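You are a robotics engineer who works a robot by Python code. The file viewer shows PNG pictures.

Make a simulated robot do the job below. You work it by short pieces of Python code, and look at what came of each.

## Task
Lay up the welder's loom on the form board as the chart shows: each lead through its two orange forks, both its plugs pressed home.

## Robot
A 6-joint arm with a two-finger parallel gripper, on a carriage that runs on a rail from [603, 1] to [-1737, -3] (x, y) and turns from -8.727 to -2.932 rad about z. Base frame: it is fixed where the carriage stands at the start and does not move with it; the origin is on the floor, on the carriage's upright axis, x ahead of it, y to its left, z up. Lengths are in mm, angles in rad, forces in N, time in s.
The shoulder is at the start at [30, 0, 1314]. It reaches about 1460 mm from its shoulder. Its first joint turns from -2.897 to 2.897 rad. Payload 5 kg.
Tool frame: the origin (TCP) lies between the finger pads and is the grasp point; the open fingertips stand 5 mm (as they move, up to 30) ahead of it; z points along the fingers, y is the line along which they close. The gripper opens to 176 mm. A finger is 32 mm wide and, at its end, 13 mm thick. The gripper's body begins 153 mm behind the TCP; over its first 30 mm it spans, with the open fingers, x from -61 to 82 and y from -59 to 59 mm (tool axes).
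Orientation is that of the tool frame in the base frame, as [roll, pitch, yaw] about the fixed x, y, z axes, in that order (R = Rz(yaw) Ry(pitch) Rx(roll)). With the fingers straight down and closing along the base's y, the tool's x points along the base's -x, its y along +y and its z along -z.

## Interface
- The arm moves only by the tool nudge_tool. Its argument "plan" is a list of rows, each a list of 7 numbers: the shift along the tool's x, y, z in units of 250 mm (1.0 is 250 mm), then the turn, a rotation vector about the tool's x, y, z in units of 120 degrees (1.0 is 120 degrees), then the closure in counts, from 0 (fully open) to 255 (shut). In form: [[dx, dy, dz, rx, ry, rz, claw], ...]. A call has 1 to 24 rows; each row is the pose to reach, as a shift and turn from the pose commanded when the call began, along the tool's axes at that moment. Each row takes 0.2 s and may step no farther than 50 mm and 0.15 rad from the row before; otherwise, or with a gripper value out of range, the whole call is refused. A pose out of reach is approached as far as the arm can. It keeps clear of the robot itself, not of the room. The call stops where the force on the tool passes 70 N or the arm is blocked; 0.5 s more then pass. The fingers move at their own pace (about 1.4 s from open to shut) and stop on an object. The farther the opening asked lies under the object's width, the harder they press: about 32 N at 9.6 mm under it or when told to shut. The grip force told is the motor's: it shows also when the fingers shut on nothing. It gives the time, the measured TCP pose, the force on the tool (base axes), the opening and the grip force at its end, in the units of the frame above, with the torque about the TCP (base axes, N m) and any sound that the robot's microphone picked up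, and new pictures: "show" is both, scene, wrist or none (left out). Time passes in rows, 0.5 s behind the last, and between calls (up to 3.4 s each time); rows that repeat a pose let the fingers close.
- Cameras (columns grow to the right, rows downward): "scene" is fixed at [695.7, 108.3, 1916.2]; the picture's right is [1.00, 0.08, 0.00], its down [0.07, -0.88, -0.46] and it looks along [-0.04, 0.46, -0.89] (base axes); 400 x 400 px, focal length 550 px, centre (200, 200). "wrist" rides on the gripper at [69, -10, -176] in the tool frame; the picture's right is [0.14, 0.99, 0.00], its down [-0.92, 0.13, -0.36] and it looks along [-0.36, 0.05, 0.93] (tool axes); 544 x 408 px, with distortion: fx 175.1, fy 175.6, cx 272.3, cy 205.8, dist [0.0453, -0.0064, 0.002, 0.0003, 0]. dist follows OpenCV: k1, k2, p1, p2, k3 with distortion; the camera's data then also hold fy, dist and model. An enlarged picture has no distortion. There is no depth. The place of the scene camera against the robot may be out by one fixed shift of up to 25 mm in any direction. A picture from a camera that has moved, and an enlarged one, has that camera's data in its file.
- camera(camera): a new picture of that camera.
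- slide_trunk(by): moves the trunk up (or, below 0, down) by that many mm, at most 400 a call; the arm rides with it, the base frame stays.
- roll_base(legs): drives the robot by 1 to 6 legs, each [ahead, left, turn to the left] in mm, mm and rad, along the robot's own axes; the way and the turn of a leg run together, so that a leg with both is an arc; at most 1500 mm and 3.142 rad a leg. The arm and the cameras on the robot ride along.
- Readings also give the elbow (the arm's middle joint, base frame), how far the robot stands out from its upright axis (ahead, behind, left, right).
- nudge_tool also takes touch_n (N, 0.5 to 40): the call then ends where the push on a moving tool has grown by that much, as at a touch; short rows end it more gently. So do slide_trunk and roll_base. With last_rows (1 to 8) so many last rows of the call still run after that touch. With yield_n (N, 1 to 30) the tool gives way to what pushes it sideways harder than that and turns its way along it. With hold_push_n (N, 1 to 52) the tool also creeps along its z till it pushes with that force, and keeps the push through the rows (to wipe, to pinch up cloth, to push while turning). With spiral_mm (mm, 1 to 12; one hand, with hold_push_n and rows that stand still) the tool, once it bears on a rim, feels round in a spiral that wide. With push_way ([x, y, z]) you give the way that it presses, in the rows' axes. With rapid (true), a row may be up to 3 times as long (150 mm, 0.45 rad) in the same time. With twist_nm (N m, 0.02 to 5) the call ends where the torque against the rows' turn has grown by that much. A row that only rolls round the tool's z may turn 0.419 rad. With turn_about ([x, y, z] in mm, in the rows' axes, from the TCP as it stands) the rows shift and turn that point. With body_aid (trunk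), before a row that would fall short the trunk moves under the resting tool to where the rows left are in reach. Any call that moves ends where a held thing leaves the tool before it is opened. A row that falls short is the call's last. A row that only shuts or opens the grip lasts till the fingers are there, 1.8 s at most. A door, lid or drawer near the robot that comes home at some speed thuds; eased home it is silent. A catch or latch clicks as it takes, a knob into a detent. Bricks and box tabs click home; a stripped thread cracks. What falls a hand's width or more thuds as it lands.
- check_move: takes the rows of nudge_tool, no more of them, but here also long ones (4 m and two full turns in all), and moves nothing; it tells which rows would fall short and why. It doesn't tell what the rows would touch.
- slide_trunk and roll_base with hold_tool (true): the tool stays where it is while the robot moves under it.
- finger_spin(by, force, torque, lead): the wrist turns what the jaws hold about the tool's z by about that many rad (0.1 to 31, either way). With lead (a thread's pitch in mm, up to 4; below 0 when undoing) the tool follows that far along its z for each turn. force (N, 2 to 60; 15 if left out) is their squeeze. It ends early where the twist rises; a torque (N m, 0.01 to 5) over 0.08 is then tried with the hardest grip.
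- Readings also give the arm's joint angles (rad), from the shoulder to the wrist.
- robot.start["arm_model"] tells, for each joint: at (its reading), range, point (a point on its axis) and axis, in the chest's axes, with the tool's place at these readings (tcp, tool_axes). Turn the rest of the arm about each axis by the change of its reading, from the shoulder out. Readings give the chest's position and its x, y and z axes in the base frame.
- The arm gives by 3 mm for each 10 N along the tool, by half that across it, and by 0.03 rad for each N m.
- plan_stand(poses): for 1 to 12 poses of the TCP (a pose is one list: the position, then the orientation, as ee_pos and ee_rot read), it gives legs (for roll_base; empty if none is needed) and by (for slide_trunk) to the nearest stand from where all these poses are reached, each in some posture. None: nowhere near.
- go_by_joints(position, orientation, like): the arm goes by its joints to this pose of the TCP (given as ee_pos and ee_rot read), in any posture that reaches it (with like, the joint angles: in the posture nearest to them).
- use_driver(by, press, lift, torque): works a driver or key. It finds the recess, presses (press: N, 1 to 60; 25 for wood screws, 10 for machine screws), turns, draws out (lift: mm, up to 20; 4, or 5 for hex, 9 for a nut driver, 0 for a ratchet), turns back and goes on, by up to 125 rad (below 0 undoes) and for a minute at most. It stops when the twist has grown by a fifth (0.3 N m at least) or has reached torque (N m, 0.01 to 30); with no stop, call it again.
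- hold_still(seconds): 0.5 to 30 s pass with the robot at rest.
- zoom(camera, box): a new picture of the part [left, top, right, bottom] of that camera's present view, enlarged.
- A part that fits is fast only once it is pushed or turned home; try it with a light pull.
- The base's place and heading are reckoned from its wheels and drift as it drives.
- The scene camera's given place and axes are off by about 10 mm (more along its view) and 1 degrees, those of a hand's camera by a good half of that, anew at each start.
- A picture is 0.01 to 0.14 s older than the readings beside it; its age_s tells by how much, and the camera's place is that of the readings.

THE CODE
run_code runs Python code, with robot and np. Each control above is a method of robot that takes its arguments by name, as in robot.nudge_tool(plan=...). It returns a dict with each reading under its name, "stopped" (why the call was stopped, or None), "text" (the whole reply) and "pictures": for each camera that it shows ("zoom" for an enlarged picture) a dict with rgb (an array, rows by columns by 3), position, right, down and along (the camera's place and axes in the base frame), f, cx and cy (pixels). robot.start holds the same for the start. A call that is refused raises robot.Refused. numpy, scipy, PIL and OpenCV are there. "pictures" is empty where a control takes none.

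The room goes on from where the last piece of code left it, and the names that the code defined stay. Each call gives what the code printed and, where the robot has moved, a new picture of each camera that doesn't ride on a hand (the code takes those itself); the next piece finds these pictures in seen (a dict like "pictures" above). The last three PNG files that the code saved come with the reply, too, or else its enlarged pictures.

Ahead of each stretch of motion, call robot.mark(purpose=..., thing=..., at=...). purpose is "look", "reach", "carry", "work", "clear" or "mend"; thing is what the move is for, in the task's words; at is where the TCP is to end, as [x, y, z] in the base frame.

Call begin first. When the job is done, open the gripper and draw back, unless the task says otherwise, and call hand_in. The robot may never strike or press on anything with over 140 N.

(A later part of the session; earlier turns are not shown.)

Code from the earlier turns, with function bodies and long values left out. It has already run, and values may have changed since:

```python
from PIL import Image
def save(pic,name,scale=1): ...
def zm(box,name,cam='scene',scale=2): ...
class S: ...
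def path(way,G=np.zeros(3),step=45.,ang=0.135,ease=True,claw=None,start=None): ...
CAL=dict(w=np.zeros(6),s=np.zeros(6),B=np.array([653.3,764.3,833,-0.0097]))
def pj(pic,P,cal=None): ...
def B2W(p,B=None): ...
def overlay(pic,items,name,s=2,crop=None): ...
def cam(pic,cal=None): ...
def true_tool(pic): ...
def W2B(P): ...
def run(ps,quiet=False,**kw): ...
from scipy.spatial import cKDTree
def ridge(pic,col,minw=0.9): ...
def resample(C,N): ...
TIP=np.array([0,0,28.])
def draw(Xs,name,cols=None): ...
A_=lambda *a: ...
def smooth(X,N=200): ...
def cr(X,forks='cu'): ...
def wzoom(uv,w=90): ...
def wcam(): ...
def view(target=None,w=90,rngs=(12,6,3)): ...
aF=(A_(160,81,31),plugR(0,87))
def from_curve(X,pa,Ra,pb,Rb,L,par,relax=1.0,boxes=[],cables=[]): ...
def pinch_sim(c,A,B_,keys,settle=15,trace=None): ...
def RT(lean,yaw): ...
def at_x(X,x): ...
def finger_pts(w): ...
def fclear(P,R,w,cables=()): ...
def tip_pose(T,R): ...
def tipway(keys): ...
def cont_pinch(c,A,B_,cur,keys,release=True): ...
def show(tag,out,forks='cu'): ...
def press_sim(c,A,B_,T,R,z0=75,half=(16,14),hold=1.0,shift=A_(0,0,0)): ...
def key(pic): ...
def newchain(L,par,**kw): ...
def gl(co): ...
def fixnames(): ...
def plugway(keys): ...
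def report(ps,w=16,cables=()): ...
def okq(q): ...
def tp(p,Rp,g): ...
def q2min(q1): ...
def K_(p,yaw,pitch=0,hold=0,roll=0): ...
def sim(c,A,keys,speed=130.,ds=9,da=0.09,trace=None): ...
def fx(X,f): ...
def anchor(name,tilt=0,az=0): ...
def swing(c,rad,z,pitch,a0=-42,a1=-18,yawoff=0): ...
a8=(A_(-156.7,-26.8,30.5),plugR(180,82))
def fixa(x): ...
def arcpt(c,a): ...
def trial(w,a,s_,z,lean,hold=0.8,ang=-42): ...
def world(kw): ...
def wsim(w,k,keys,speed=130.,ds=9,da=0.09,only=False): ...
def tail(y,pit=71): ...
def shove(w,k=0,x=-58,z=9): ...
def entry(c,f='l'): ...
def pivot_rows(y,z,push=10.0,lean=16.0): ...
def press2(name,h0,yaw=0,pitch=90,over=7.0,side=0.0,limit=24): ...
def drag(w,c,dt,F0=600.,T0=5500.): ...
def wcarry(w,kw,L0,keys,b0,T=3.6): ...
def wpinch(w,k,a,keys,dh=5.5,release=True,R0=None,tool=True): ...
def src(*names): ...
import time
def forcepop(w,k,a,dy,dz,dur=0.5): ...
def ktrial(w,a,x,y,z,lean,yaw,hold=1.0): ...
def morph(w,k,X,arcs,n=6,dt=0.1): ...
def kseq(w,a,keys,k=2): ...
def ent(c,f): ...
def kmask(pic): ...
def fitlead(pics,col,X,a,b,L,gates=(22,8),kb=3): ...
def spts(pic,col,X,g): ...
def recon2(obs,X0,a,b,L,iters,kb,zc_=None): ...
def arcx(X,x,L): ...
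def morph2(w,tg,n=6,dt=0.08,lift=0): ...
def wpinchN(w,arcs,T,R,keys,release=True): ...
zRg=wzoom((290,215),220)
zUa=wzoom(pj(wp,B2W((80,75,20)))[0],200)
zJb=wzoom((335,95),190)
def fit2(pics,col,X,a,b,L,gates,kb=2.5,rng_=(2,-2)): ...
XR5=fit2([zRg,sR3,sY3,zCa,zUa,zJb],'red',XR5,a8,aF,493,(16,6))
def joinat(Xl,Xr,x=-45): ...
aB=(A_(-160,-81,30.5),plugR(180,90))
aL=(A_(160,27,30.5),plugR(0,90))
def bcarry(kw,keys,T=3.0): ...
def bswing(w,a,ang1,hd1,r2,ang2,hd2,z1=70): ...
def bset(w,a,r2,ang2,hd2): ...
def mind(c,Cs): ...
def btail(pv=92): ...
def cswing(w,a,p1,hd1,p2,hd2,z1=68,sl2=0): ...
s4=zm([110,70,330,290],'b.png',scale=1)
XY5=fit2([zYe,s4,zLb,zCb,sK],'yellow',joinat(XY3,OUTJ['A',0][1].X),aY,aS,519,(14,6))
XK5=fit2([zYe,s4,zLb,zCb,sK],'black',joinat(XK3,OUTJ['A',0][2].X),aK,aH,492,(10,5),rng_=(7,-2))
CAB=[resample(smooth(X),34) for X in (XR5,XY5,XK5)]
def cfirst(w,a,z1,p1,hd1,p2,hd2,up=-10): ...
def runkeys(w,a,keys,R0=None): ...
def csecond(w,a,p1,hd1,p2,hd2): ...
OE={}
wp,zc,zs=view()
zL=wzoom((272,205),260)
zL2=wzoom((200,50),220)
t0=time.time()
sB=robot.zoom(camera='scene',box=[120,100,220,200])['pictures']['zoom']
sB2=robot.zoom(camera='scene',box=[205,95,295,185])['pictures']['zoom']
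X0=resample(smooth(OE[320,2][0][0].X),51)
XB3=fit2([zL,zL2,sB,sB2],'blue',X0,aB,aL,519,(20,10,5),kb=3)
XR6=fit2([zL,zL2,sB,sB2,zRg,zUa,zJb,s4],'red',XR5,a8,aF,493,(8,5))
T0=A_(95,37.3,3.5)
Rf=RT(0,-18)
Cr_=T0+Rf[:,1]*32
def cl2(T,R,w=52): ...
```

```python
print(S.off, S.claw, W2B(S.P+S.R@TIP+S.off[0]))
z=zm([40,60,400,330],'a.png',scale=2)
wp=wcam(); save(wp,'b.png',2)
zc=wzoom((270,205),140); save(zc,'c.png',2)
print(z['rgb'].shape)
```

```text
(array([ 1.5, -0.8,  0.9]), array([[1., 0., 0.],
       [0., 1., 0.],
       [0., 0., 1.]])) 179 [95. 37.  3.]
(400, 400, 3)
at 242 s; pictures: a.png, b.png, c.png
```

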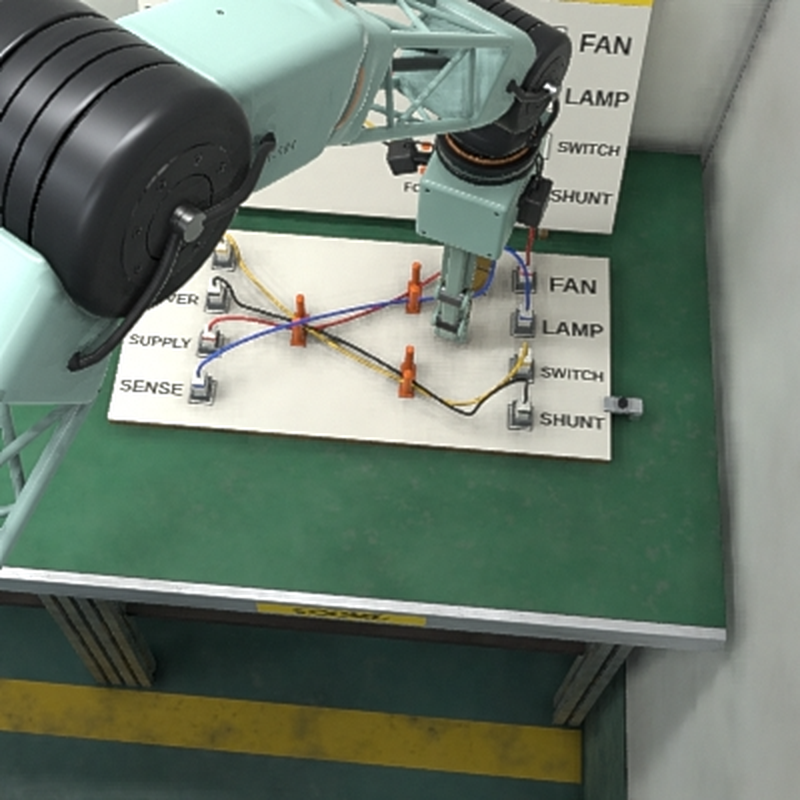

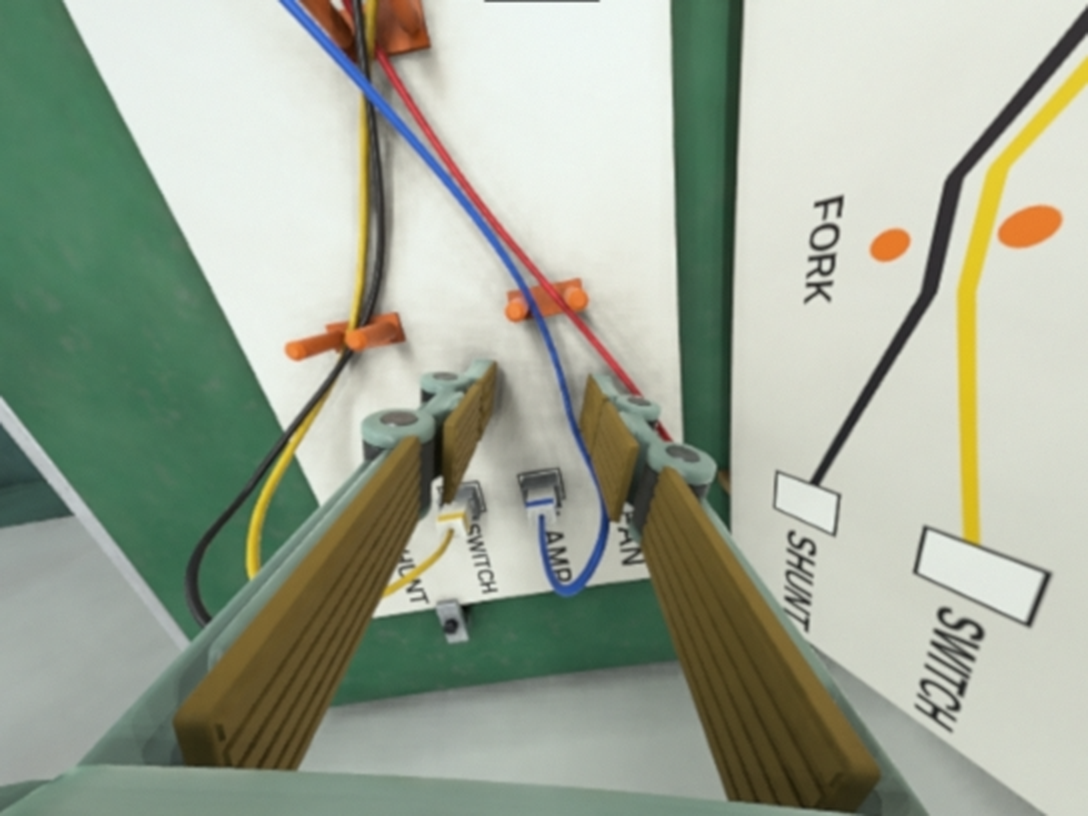

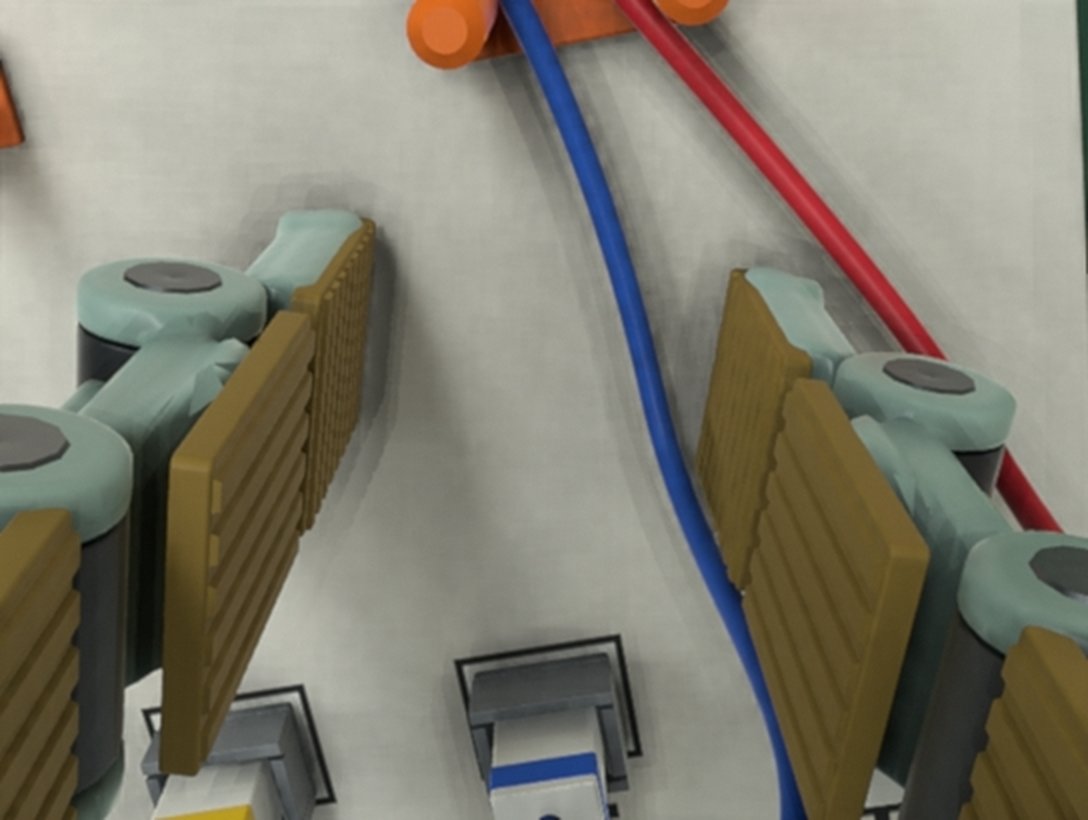

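```python
keys=[((96,36,12),RT(0,-10)),((97,36,22),RT(0,-2)),((93,36,36),RT(0,4)),((85,35,54),RT(0,10)),((73,29,74),RT(0,14))]
ps=path(tipway(keys),G=TIP,step=14,ang=0.11)
report(ps,52,CAB)
```

```text
[95. 36.  7.] 179 {'chart': 63, 'wall': 161, 'posts': 30, 'board': 7, 'table': 19} {'cab0': 5.6, 'cab1': 53.2, 'cab2': 57.1} [-0.01  1.38 -0.    0.89  1.26]
[96. 36. 14.] 179 {'chart': 66, 'wall': 160, 'posts': 34, 'board': 14, 'table': 26} {'cab0': 4.7, 'cab1': 46.8, 'cab2': 58.1} [-0.01  1.38  0.    0.9   1.15]
[97. 36. 21.] 179 {'chart': 68, 'wall': 161, 'posts': 32, 'board': 21, 'table': 33} {'cab0': 3.7, 'cab1': 41.1, 'cab2': 60.1} [-0.01  1.38  0.    0.91  1.05]
[94. 36. 34.] 179 {'chart': 71, 'wall': 164, 'posts': 27, 'board': 34, 'table': 46} {'cab0': 3.7, 'cab1': 41.9, 'cab2': 62.9} [-0.01  1.38  0.    0.92  0.95]
[89. 36. 46.] 179 {'chart': 75, 'wall': 168, 'posts': 22, 'board': 46, 'table': 58} {'cab0': 12.0, 'cab1': 47.3, 'cab2': 66.8} [-0.02  1.38  0.    0.93  0.88]
[83. 34. 58.] 179 {'chart': 82, 'wall': 173, 'posts': 23, 'board': 58, 'table': 70} {'cab0': 23.9, 'cab1': 54.4, 'cab2': 71.5} [-0.02  1.38  0.    0.94  0.83]
[76. 31. 69.] 179 {'chart': 90, 'wall': 180, 'posts': 30, 'board': 69, 'table': 81} {'cab0': 37.1, 'cab1': 61.2, 'cab2': 75.6} [-0.03  1.4   0.    0.95  0.79]
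[73. 29. 74.] 179 {'chart': 94, 'wall': 183, 'posts': 34, 'board': 74, 'table': 86} {'cab0': 41.9, 'cab1': 63.7, 'cab2': 77.5} [-0.03  1.41  0.    0.95  0.78]
every row is in reach
at 242 s; pictures: scene
```

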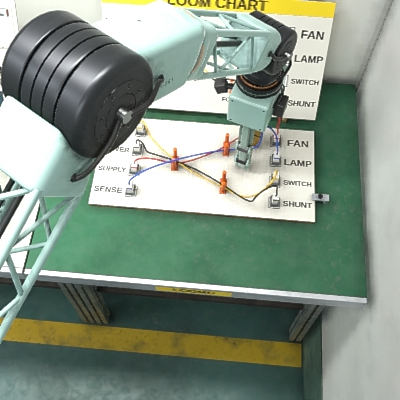

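```python
robot.mark(purpose='clear',thing='blue lead',at=[float(x) for x in ps[-1][0]])
r=run(ps)
z=zm([90,90,330,270],'a.png',scale=2)
wp=wcam(); save(wp,'b.png',2)
```

```text
t 244.4 pos [733.7, 791.5, 933.4] rot [-3.14, 0.003, -2.895] F [0.4, 0.4, -0.2] M [-0.04, -0.05, 0.01] w 51.8 gf 0.0 q [-0.028, 0.785, 0.0, 1.408, -0.005, 0.946, 0.777] | stopped: None
    {"joints allow a turn about the tool's z of": [2.094, -3.665]}
   off cmd [ 0.6  -2.02 -1.11] [-0.05 -0.19  0.05]
at 244 s; pictures: scene, a.png, b.png
```

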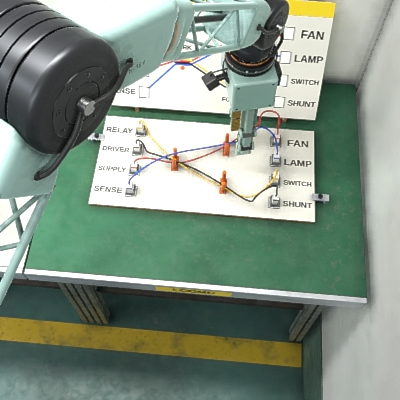

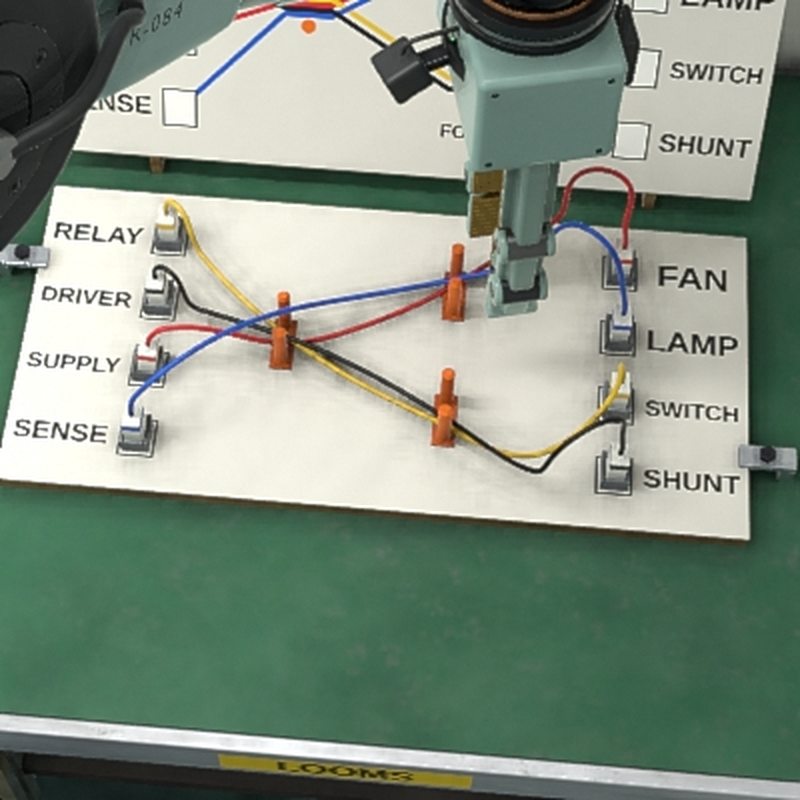

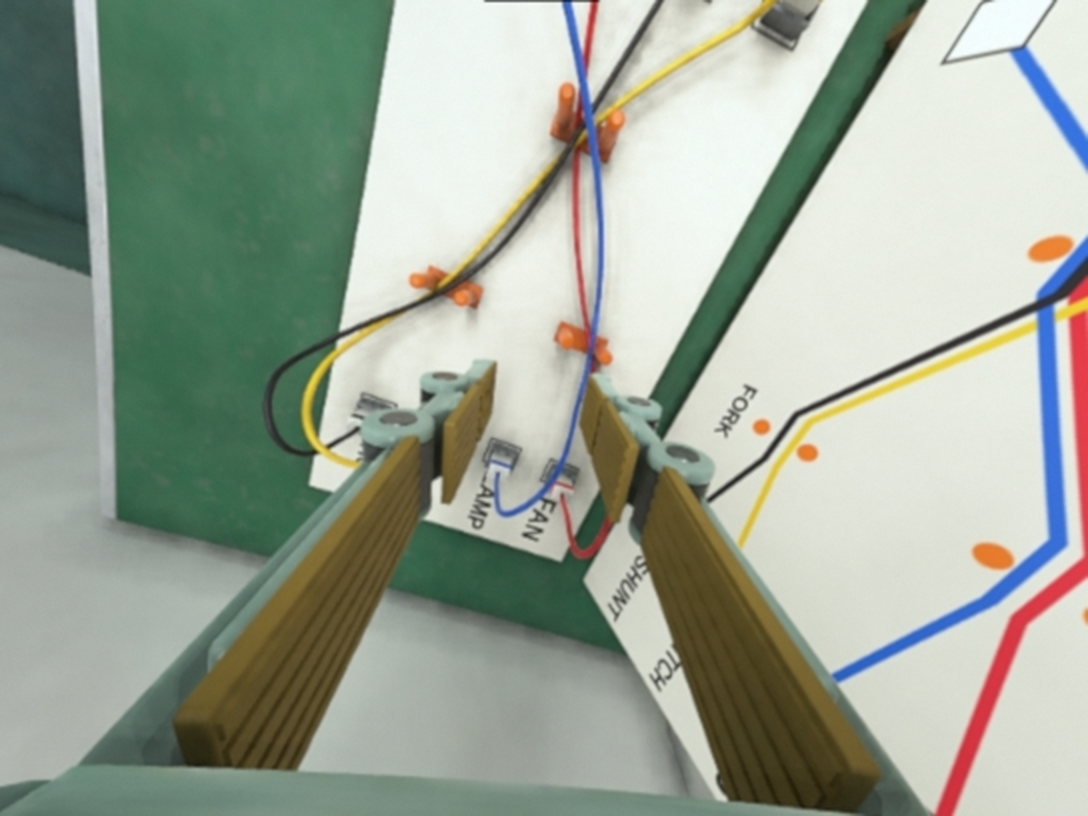

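```python
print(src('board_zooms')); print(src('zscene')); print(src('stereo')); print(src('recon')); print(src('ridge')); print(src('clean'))
print(aB,aL)
wp,zc,zs=view(B2W(A_(45,50,20)),100)
zcen=wzoom(pj(wp,B2W(A_(-70,0,30)))[0],100)
save(zc,'a.png',2); save(zcen,'b.png',2)
```

```text
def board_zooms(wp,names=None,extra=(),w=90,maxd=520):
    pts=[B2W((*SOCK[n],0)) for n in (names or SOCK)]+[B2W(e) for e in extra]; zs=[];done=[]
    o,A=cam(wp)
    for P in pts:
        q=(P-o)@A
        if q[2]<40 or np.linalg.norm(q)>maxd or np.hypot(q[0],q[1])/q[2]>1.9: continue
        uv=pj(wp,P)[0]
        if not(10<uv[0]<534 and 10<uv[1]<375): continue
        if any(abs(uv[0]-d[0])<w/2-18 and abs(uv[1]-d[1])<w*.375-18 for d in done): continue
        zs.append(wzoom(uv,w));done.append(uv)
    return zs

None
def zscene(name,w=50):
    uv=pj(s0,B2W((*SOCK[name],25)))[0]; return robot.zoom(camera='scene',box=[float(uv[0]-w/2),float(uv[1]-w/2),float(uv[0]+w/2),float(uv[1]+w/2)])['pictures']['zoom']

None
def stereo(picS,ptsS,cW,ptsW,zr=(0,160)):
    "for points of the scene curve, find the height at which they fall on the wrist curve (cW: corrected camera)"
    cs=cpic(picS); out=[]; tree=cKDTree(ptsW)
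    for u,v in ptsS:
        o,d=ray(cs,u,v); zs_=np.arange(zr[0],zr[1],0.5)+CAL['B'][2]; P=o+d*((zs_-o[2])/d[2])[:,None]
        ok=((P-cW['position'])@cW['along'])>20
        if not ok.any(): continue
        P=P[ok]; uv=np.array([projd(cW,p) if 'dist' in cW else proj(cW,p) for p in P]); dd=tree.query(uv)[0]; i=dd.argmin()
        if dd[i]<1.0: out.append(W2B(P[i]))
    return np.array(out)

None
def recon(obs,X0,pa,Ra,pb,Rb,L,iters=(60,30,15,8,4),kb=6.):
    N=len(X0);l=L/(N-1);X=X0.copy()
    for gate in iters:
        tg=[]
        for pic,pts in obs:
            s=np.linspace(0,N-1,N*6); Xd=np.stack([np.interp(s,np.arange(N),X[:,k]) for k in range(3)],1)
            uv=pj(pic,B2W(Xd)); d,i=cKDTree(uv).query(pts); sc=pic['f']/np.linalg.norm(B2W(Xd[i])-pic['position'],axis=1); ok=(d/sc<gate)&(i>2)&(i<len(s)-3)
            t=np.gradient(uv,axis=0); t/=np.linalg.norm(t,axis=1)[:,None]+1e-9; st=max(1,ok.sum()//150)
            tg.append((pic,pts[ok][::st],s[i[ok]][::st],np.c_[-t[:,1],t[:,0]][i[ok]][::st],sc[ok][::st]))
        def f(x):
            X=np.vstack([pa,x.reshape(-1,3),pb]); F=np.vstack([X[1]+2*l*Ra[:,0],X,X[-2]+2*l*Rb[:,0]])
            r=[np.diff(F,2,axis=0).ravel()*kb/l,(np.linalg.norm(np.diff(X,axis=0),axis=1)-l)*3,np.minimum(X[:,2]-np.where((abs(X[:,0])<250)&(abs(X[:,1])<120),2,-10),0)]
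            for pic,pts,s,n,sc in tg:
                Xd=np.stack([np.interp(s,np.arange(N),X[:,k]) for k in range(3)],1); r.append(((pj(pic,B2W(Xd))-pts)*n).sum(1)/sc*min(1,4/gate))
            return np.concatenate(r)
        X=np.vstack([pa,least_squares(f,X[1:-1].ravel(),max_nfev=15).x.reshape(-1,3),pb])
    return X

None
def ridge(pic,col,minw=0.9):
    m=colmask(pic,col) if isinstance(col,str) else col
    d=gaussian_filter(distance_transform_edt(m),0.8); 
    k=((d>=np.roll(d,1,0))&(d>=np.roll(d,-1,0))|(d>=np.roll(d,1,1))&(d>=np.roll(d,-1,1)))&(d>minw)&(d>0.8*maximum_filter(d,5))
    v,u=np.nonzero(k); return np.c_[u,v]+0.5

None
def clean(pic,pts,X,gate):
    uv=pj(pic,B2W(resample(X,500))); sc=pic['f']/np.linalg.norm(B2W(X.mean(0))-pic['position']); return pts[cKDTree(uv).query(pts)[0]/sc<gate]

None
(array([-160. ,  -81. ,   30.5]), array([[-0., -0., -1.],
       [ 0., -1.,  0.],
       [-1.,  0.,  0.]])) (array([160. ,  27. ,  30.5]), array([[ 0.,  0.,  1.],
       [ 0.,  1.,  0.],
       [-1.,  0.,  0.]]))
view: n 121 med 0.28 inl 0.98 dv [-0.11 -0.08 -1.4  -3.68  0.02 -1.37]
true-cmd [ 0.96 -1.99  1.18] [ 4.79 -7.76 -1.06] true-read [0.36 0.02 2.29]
at 244 s; pictures: a.png, b.png
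```

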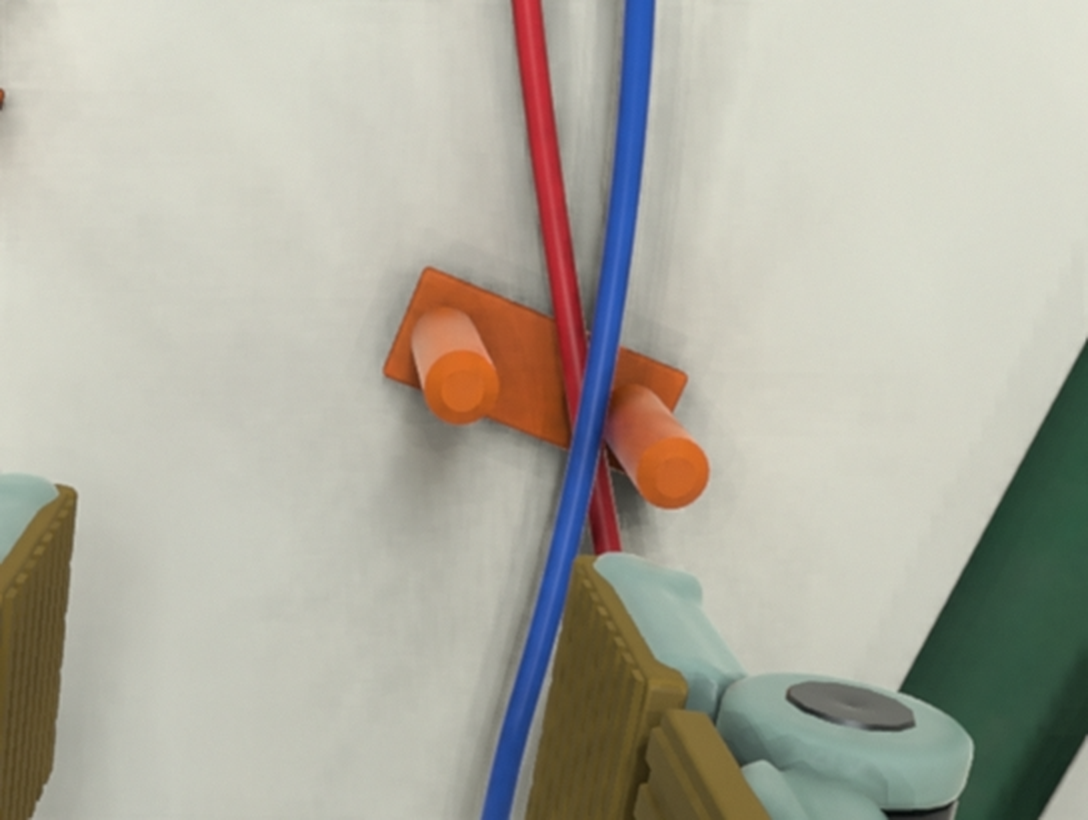

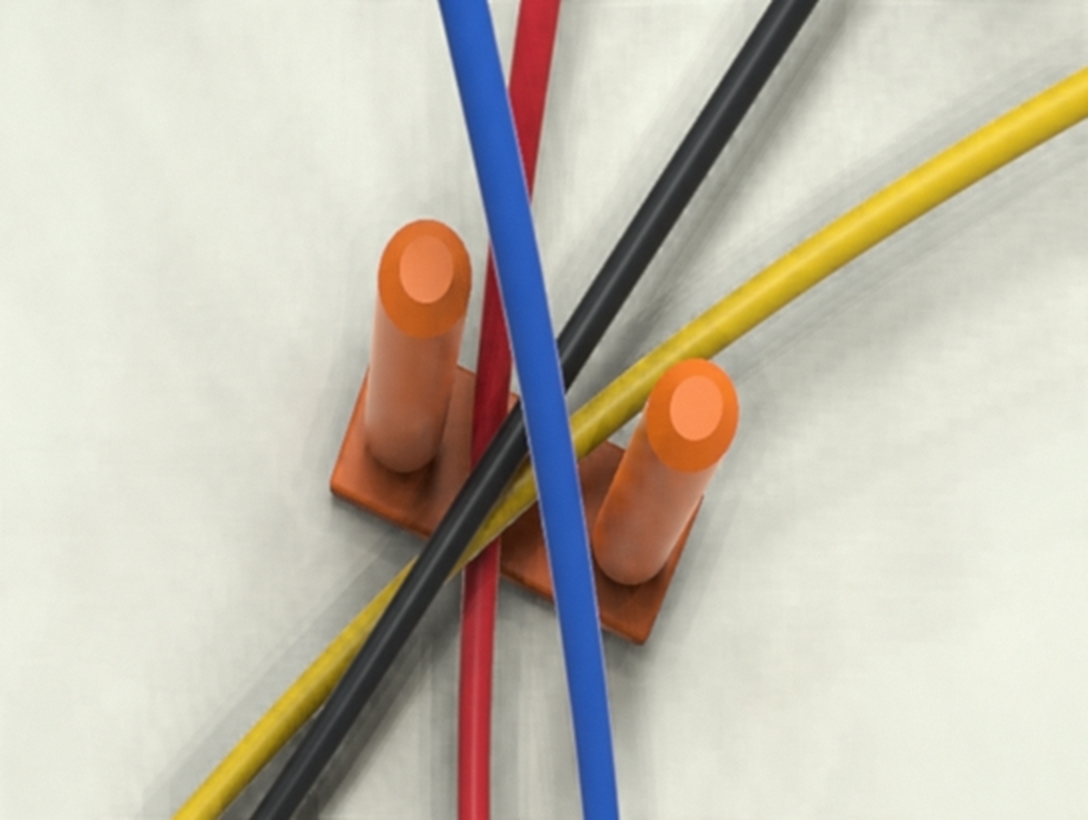

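```python
zsL=robot.zoom(camera='scene',box=[120,125,200,205])['pictures']['zoom']
zsM=robot.zoom(camera='scene',box=[170,110,250,190])['pictures']['zoom']
zsR=robot.zoom(camera='scene',box=[225,105,305,185])['pictures']['zoom']
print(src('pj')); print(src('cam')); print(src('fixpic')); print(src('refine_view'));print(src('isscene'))
print(XB3.round())
```

```text
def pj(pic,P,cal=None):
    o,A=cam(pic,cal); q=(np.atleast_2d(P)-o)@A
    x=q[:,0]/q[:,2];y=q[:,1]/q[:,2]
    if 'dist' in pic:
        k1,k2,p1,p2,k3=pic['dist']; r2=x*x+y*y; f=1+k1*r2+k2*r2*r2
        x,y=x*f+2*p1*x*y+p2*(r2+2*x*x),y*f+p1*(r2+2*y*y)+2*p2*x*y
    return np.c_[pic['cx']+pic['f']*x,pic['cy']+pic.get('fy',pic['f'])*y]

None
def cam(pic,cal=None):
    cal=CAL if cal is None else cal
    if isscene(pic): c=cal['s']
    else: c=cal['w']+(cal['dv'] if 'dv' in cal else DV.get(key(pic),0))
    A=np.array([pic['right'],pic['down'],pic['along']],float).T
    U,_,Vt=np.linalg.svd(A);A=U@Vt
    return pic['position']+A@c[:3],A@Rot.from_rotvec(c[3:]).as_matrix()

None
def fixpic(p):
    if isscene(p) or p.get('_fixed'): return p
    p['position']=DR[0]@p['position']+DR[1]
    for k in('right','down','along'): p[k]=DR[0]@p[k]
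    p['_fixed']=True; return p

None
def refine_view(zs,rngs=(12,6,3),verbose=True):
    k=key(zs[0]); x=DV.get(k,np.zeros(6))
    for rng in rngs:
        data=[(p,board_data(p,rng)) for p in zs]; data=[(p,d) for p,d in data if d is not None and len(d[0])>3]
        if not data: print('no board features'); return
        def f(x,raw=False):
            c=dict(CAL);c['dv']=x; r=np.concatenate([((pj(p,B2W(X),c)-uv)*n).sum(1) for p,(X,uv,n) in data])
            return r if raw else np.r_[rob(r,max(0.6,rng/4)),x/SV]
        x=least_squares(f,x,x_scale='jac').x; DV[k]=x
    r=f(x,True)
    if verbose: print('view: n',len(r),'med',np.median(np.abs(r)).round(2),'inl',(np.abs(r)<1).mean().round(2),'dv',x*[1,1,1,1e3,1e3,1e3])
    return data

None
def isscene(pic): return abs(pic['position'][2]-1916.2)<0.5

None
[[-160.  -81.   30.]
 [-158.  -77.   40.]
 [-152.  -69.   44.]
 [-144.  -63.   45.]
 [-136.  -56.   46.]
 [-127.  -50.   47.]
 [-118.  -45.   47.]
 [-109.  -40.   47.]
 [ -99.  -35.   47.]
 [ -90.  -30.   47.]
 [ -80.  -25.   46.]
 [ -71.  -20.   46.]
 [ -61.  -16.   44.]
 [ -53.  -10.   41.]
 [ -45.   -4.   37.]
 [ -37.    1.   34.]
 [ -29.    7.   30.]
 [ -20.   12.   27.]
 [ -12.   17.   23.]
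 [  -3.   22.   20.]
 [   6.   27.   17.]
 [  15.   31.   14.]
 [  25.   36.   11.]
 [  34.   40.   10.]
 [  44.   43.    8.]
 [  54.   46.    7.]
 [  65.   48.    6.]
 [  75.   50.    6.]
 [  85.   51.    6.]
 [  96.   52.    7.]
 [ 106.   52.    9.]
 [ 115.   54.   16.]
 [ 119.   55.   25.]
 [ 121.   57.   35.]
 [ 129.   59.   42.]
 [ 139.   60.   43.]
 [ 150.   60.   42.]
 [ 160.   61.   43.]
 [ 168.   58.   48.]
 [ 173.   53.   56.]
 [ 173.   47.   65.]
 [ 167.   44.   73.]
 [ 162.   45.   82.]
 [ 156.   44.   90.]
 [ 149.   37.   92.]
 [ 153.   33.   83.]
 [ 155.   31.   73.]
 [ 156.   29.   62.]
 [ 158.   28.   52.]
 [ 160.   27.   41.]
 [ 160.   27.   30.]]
at 244 s; pictures: 1551_zoom.png, 1552_zoom.png, 1553_zoom.png
```

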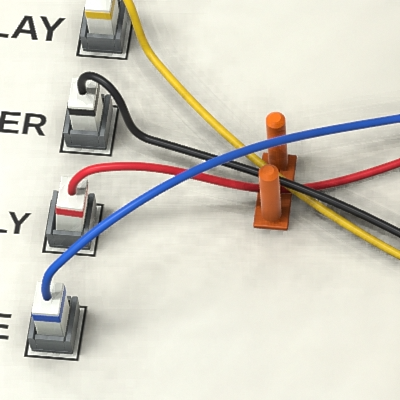

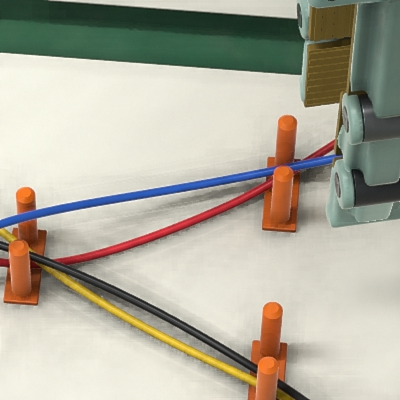

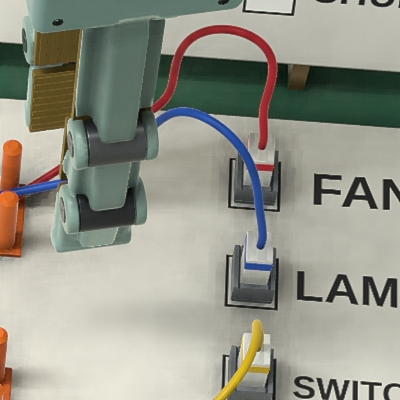

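```python
zw=[wzoom(uv,130) for uv in [(292,40),(298,120),(290,190),(265,235)]]
wz=[zc,zcen]+zw
pts=[]
for ps_ in (zsL,zsM,zsR):
    pS=ridge(ps_,'blue',0.8)[::3]
    for w_ in zw:
        pW=ridge(w_,'blue',1.5)
        if len(pW)<5: continue
        # direct triangulation
        o,A=cam(ps_); d=np.c_[(pS[:,0]-ps_['cx'])/ps_['f'],(pS[:,1]-ps_['cy'])/ps_['f'],np.ones(len(pS))]@A.T
        tr=cKDTree(pW)
        for dd in d:
            zz=np.arange(0,130,0.25)+CAL['B'][2]; P=o+dd*((zz-o[2])/dd[2])[:,None]
            e=tr.query(pj(w_,P))[0]; i=e.argmin()
            if e[i]<1.0: pts.append(W2B(P[i]))
pts=np.array(pts); pts=pts[np.argsort(pts[:,0])]
print(pts[::max(1,len(pts)//50)].round(1))
```

```text
[[-90.1 -24.1  62.8]
 [-81.3 -15.3  56.7]
 [-75.8 -10.2  53.7]
 [-71.2  -5.6  49.7]
 [-66.1  -0.4  44.7]
 [-62.4   2.6  44. ]
 [-59.2   5.2  41.2]
 [-57.2   7.2  39.2]
 [-55.2   9.4  37. ]
 [-53.6  10.7  35.2]
 [-52.2  10.8  37. ]
 [-51.1  12.4  35.5]
 [-49.   14.   33.2]
 [-47.3  15.2  32.5]
 [-45.7  16.7  31.2]
 [-44.4  17.4  31.2]
 [-42.4  19.4  28.5]
 [-40.2  20.4  28. ]
 [-38.5  21.8  27. ]
 [-35.5  23.3  26. ]
 [-31.7  26.8  22. ]
 [-27.4  30.   18.5]
 [-25.2  30.5  19.7]
 [-21.2  32.7  17.7]
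 [-16.8  35.   16.5]
 [-11.1  38.5  13.7]
 [ -2.1  42.9  10.7]
 [  2.8  44.5  10.7]
 [  7.4  46.4  10.2]
 [ 13.7  48.6  10.2]
 [ 17.4  50.1   8.5]
 [ 22.4  51.6   9.5]
 [ 27.8  53.4   9.2]
 [ 32.4  54.2  10.2]
 [ 36.9  56.1   9.7]
 [ 51.5  59.2  13. ]
 [ 57.   60.   14.2]
 [ 62.4  61.1  15.7]
 [ 65.1  61.3  17.5]
 [111.3  54.9  86.5]
 [115.7  50.8  96.5]
 [124.   30.4 121.7]
 [133.3  43.8  96.7]
 [146.5  55.8  64.5]
 [152.9  65.1  40. ]
 [154.6  28.1  65.5]
 [156.6  70.5  23.7]
 [158.1  27.4  48.5]
 [159.9  27.2  34.2]
 [160.1  25.9  15.2]
 [161.8  27.1  12.7]]
at 244 s; pictures: 1555_zoom.png, 1556_zoom.png, 1557_zoom.png
```

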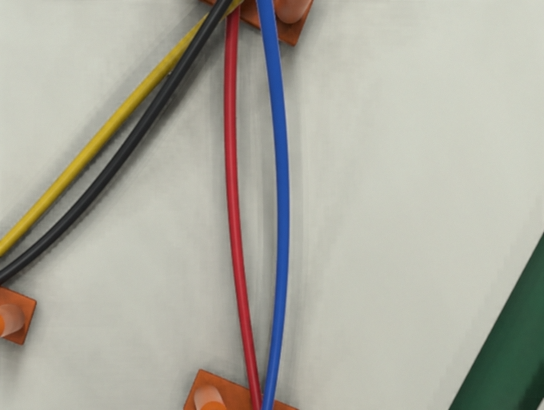

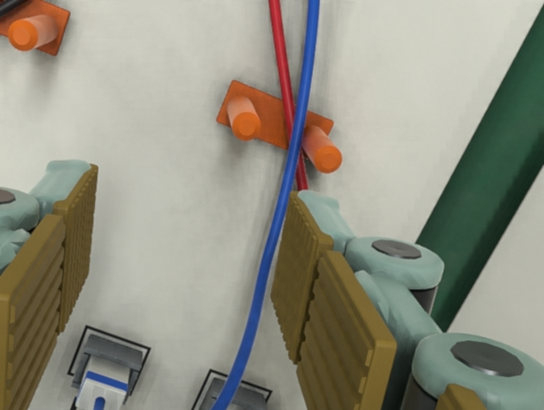

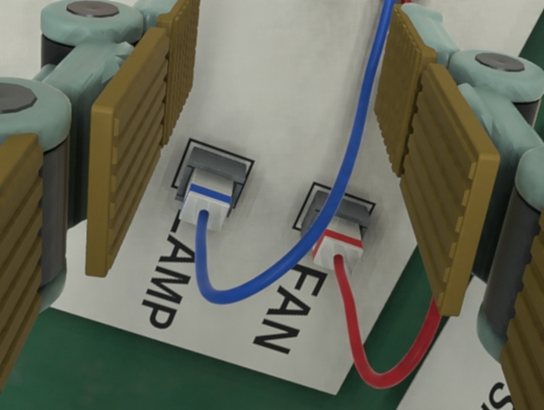

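```python
init=np.array([[-160,-81,30.5],[-158,-80,46],[-148,-72,62],[-130,-57,71],[-110,-41,70],[-90,-24,62.8],[-71,-5.6,49.7],[-53,10.7,36],[-27,30,19],[0,43.5,10.7],[27,53,9.3],[51,59,12],[70,61,19],[88,61,35],[100,60,58],[110,56,82],[122,49,99],[138,41,101],[152,32,84],[158,28,58],[160,27,30.5]],float)
X0=resample(init,51); print(np.linalg.norm(np.diff(X0,axis=0),axis=1).sum())
XB4=fit2([zsL,zsM,zsR]+zw,'blue',X0,aB,aL,519,(14,8,5,3))
print(XB4.round()); print(cr(XB4,'cu'))
ims=[overlay(p_,[(pj(p_,B2W(smooth(XB4))),'lime')],None,1) for p_ in (zsL,zsM,zsR,zw[0],zw[2],zw[3])]
im=Image.new('RGB',(1632,816),'white')
for i,m in enumerate(ims): im.paste(m,(544*(i%3),408*(i//3)))
im.save('a.png'); draw([XR6,XB4,XY5,XK5],'b.png',['red','blue','gold','black'])
for a in (70,80,90,100,110): print(a,arcpt(XB4,a))
```

```text
504.5794782110932
[[-160.  -81.   30.]
 [-160.  -81.   41.]
 [-158.  -80.   51.]
 [-152.  -78.   59.]
 [-145.  -74.   66.]
 [-137.  -69.   71.]
 [-129.  -63.   73.]
 [-121.  -56.   75.]
 [-114.  -49.   74.]
 [-107.  -42.   72.]
 [-100.  -35.   69.]
 [ -93.  -28.   65.]
 [ -87.  -21.   61.]
 [ -80.  -14.   56.]
 [ -74.   -8.   52.]
 [ -67.   -1.   47.]
 [ -60.    5.   42.]
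 [ -54.   10.   36.]
 [ -47.   16.   31.]
 [ -39.   22.   26.]
 [ -31.   27.   22.]
 [ -23.   32.   18.]
 [ -15.   37.   15.]
 [  -6.   41.   12.]
 [   4.   45.   10.]
 [  14.   49.   10.]
 [  23.   52.    9.]
 [  33.   55.   10.]
 [  43.   57.   11.]
 [  53.   59.   13.]
 [  63.   61.   16.]
 [  73.   62.   20.]
 [  81.   62.   26.]
 [  88.   62.   33.]
 [  94.   62.   42.]
 [  99.   62.   51.]
 [ 102.   60.   61.]
 [ 106.   59.   71.]
 [ 109.   57.   80.]
 [ 113.   54.   90.]
 [ 118.   50.   97.]
 [ 126.   45.  102.]
 [ 134.   38.  104.]
 [ 142.   33.  100.]
 [ 147.   31.   91.]
 [ 151.   30.   81.]
 [ 153.   29.   71.]
 [ 155.   28.   61.]
 [ 158.   27.   51.]
 [ 159.   27.   41.]
 [ 160.   27.   30.]]
{'c': [(-4.3, 49.1)], 'u': [(7.8, 11.7)]}
70 (array([-123.35,  -58.07,   74.27]), np.float64(-4.129158576528179), np.float64(41.06865988901439))
80 (array([-116.  ,  -51.32,   74.15]), np.float64(4.255270936666166), np.float64(43.2711529639026))
90 (array([-108.93,  -44.43,   72.67]), np.float64(11.221143870064441), np.float64(45.252137433459765))
100 (array([-102.26,  -37.44,   70.17]), np.float64(16.871127668654218), np.float64(46.57808269936467))
110 (array([-95.85, -30.54,  66.83]), np.float64(21.3881677701427), np.float64(46.90684518739561))
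at 244 s; pictures: a.png, b.png
```

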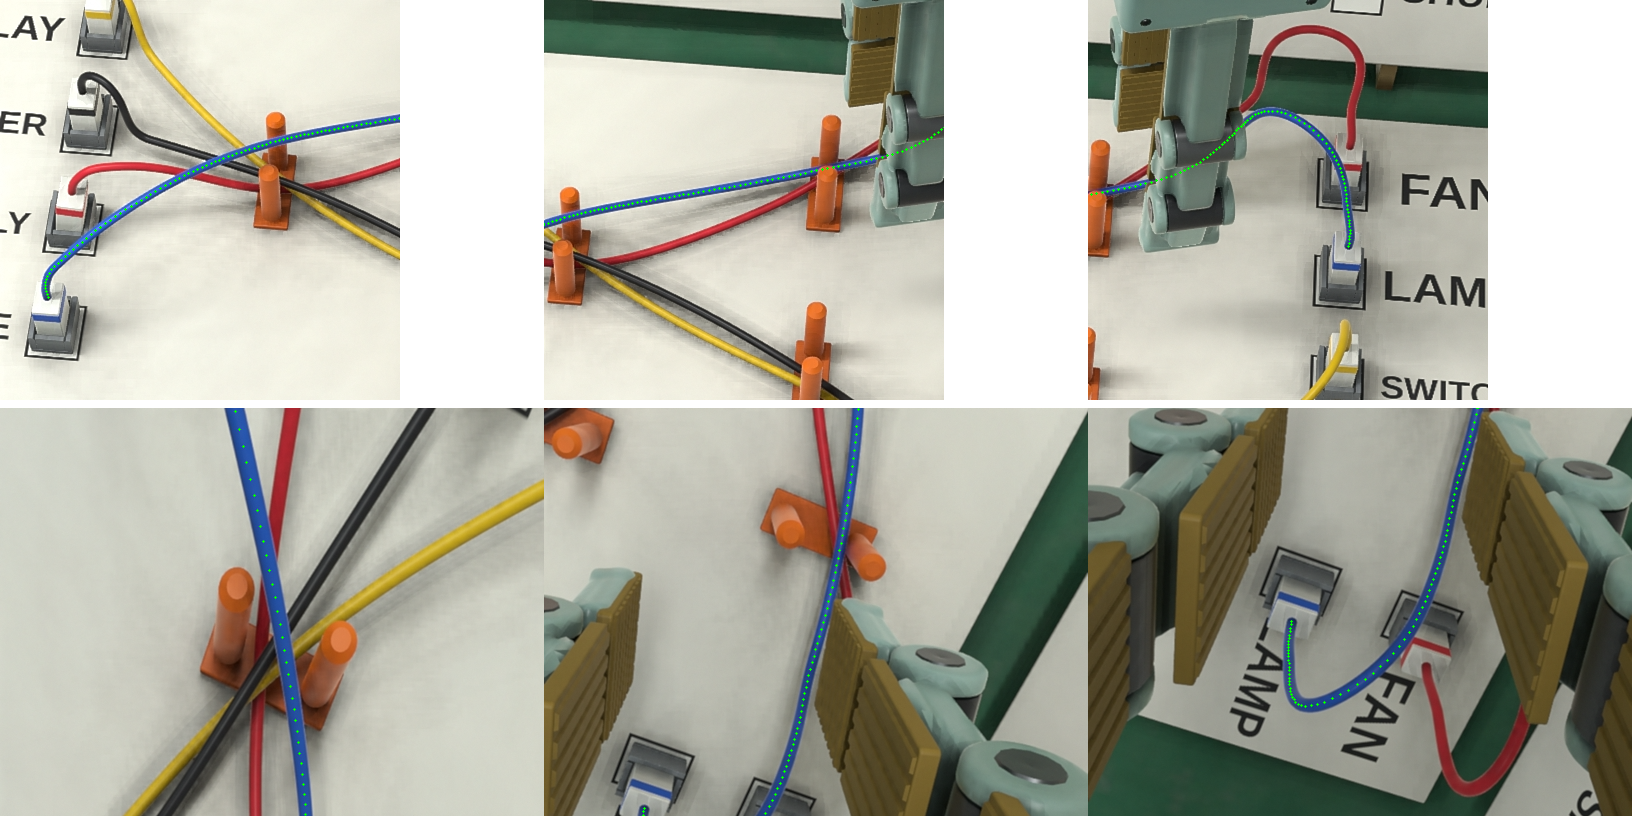

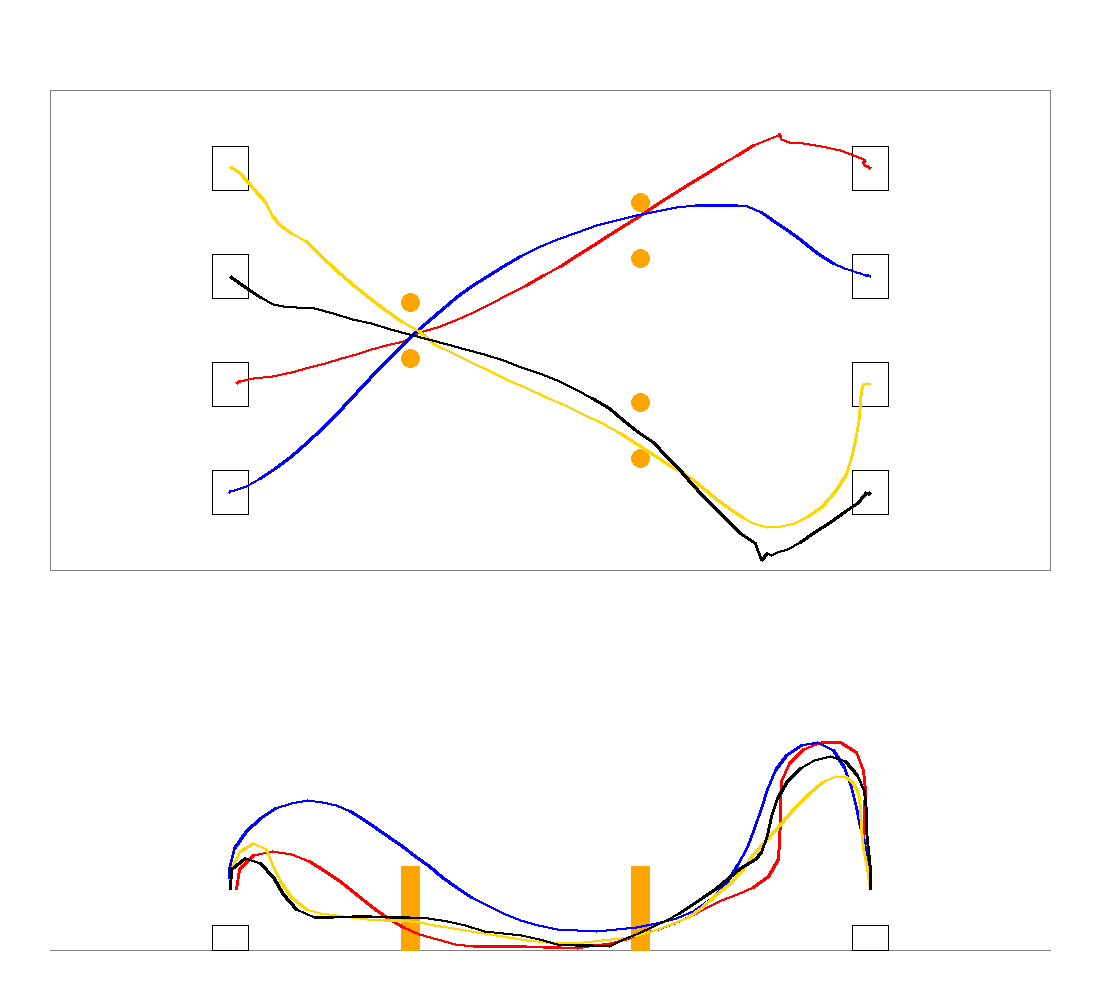

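```python
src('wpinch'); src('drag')
for k,v in OE.items():
    w=v[0]; print(k,type(v),len(v),type(w),len(w)); c=w[0]; print(fx(c.X,'cu'),arcpt(c,90), np.round(cKDTree(resample(XB4,400)).query(c.X)[0]))
draw([XB4]+[v[0][0].X for v in OE.values()],'a.png')
```

```text
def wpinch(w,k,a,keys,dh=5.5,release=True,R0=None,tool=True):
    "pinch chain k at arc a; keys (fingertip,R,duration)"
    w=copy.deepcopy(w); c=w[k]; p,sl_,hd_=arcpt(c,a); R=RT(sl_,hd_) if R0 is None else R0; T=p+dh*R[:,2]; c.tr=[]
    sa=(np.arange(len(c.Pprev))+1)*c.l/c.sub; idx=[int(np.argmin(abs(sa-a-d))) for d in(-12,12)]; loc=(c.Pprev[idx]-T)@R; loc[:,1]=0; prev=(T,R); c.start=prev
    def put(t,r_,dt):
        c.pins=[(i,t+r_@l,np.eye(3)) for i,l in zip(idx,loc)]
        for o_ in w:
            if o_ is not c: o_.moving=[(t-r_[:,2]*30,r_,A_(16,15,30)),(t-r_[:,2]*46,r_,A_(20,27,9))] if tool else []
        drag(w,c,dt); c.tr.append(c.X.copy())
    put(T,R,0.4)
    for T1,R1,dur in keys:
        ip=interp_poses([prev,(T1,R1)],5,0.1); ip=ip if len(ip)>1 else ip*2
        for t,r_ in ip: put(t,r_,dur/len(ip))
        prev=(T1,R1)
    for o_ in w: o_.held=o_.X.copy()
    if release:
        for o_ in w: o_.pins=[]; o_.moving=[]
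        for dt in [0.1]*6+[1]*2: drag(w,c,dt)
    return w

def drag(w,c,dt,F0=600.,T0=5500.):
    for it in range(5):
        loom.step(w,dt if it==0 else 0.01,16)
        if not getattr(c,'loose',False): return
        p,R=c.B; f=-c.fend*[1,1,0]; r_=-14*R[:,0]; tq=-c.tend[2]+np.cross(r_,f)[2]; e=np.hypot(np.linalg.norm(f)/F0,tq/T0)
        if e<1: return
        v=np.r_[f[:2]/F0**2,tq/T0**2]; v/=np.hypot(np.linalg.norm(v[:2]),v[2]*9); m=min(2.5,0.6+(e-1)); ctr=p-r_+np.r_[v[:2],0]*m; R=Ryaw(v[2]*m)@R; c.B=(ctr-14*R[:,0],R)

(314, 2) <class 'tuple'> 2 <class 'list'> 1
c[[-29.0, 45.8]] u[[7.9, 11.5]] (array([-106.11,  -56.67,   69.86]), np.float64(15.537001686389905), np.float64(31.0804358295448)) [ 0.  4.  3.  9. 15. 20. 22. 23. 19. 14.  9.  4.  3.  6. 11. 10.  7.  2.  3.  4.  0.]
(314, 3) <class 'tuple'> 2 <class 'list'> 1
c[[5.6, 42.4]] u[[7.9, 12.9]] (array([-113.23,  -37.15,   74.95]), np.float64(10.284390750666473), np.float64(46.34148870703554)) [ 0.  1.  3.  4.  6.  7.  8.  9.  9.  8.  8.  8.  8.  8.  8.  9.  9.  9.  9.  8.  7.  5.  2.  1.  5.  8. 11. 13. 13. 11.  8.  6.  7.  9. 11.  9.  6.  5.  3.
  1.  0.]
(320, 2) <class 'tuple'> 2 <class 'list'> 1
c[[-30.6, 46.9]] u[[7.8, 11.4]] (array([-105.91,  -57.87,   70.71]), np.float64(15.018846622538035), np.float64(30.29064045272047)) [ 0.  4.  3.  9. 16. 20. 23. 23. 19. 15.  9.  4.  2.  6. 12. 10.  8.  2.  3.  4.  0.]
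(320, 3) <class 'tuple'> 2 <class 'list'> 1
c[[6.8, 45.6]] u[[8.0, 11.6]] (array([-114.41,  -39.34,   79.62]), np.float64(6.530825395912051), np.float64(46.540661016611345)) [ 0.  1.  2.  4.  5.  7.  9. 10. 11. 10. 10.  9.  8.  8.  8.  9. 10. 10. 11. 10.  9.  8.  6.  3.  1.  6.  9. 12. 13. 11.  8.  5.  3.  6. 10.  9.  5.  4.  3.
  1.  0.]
at 244 s; pictures: a.png
```

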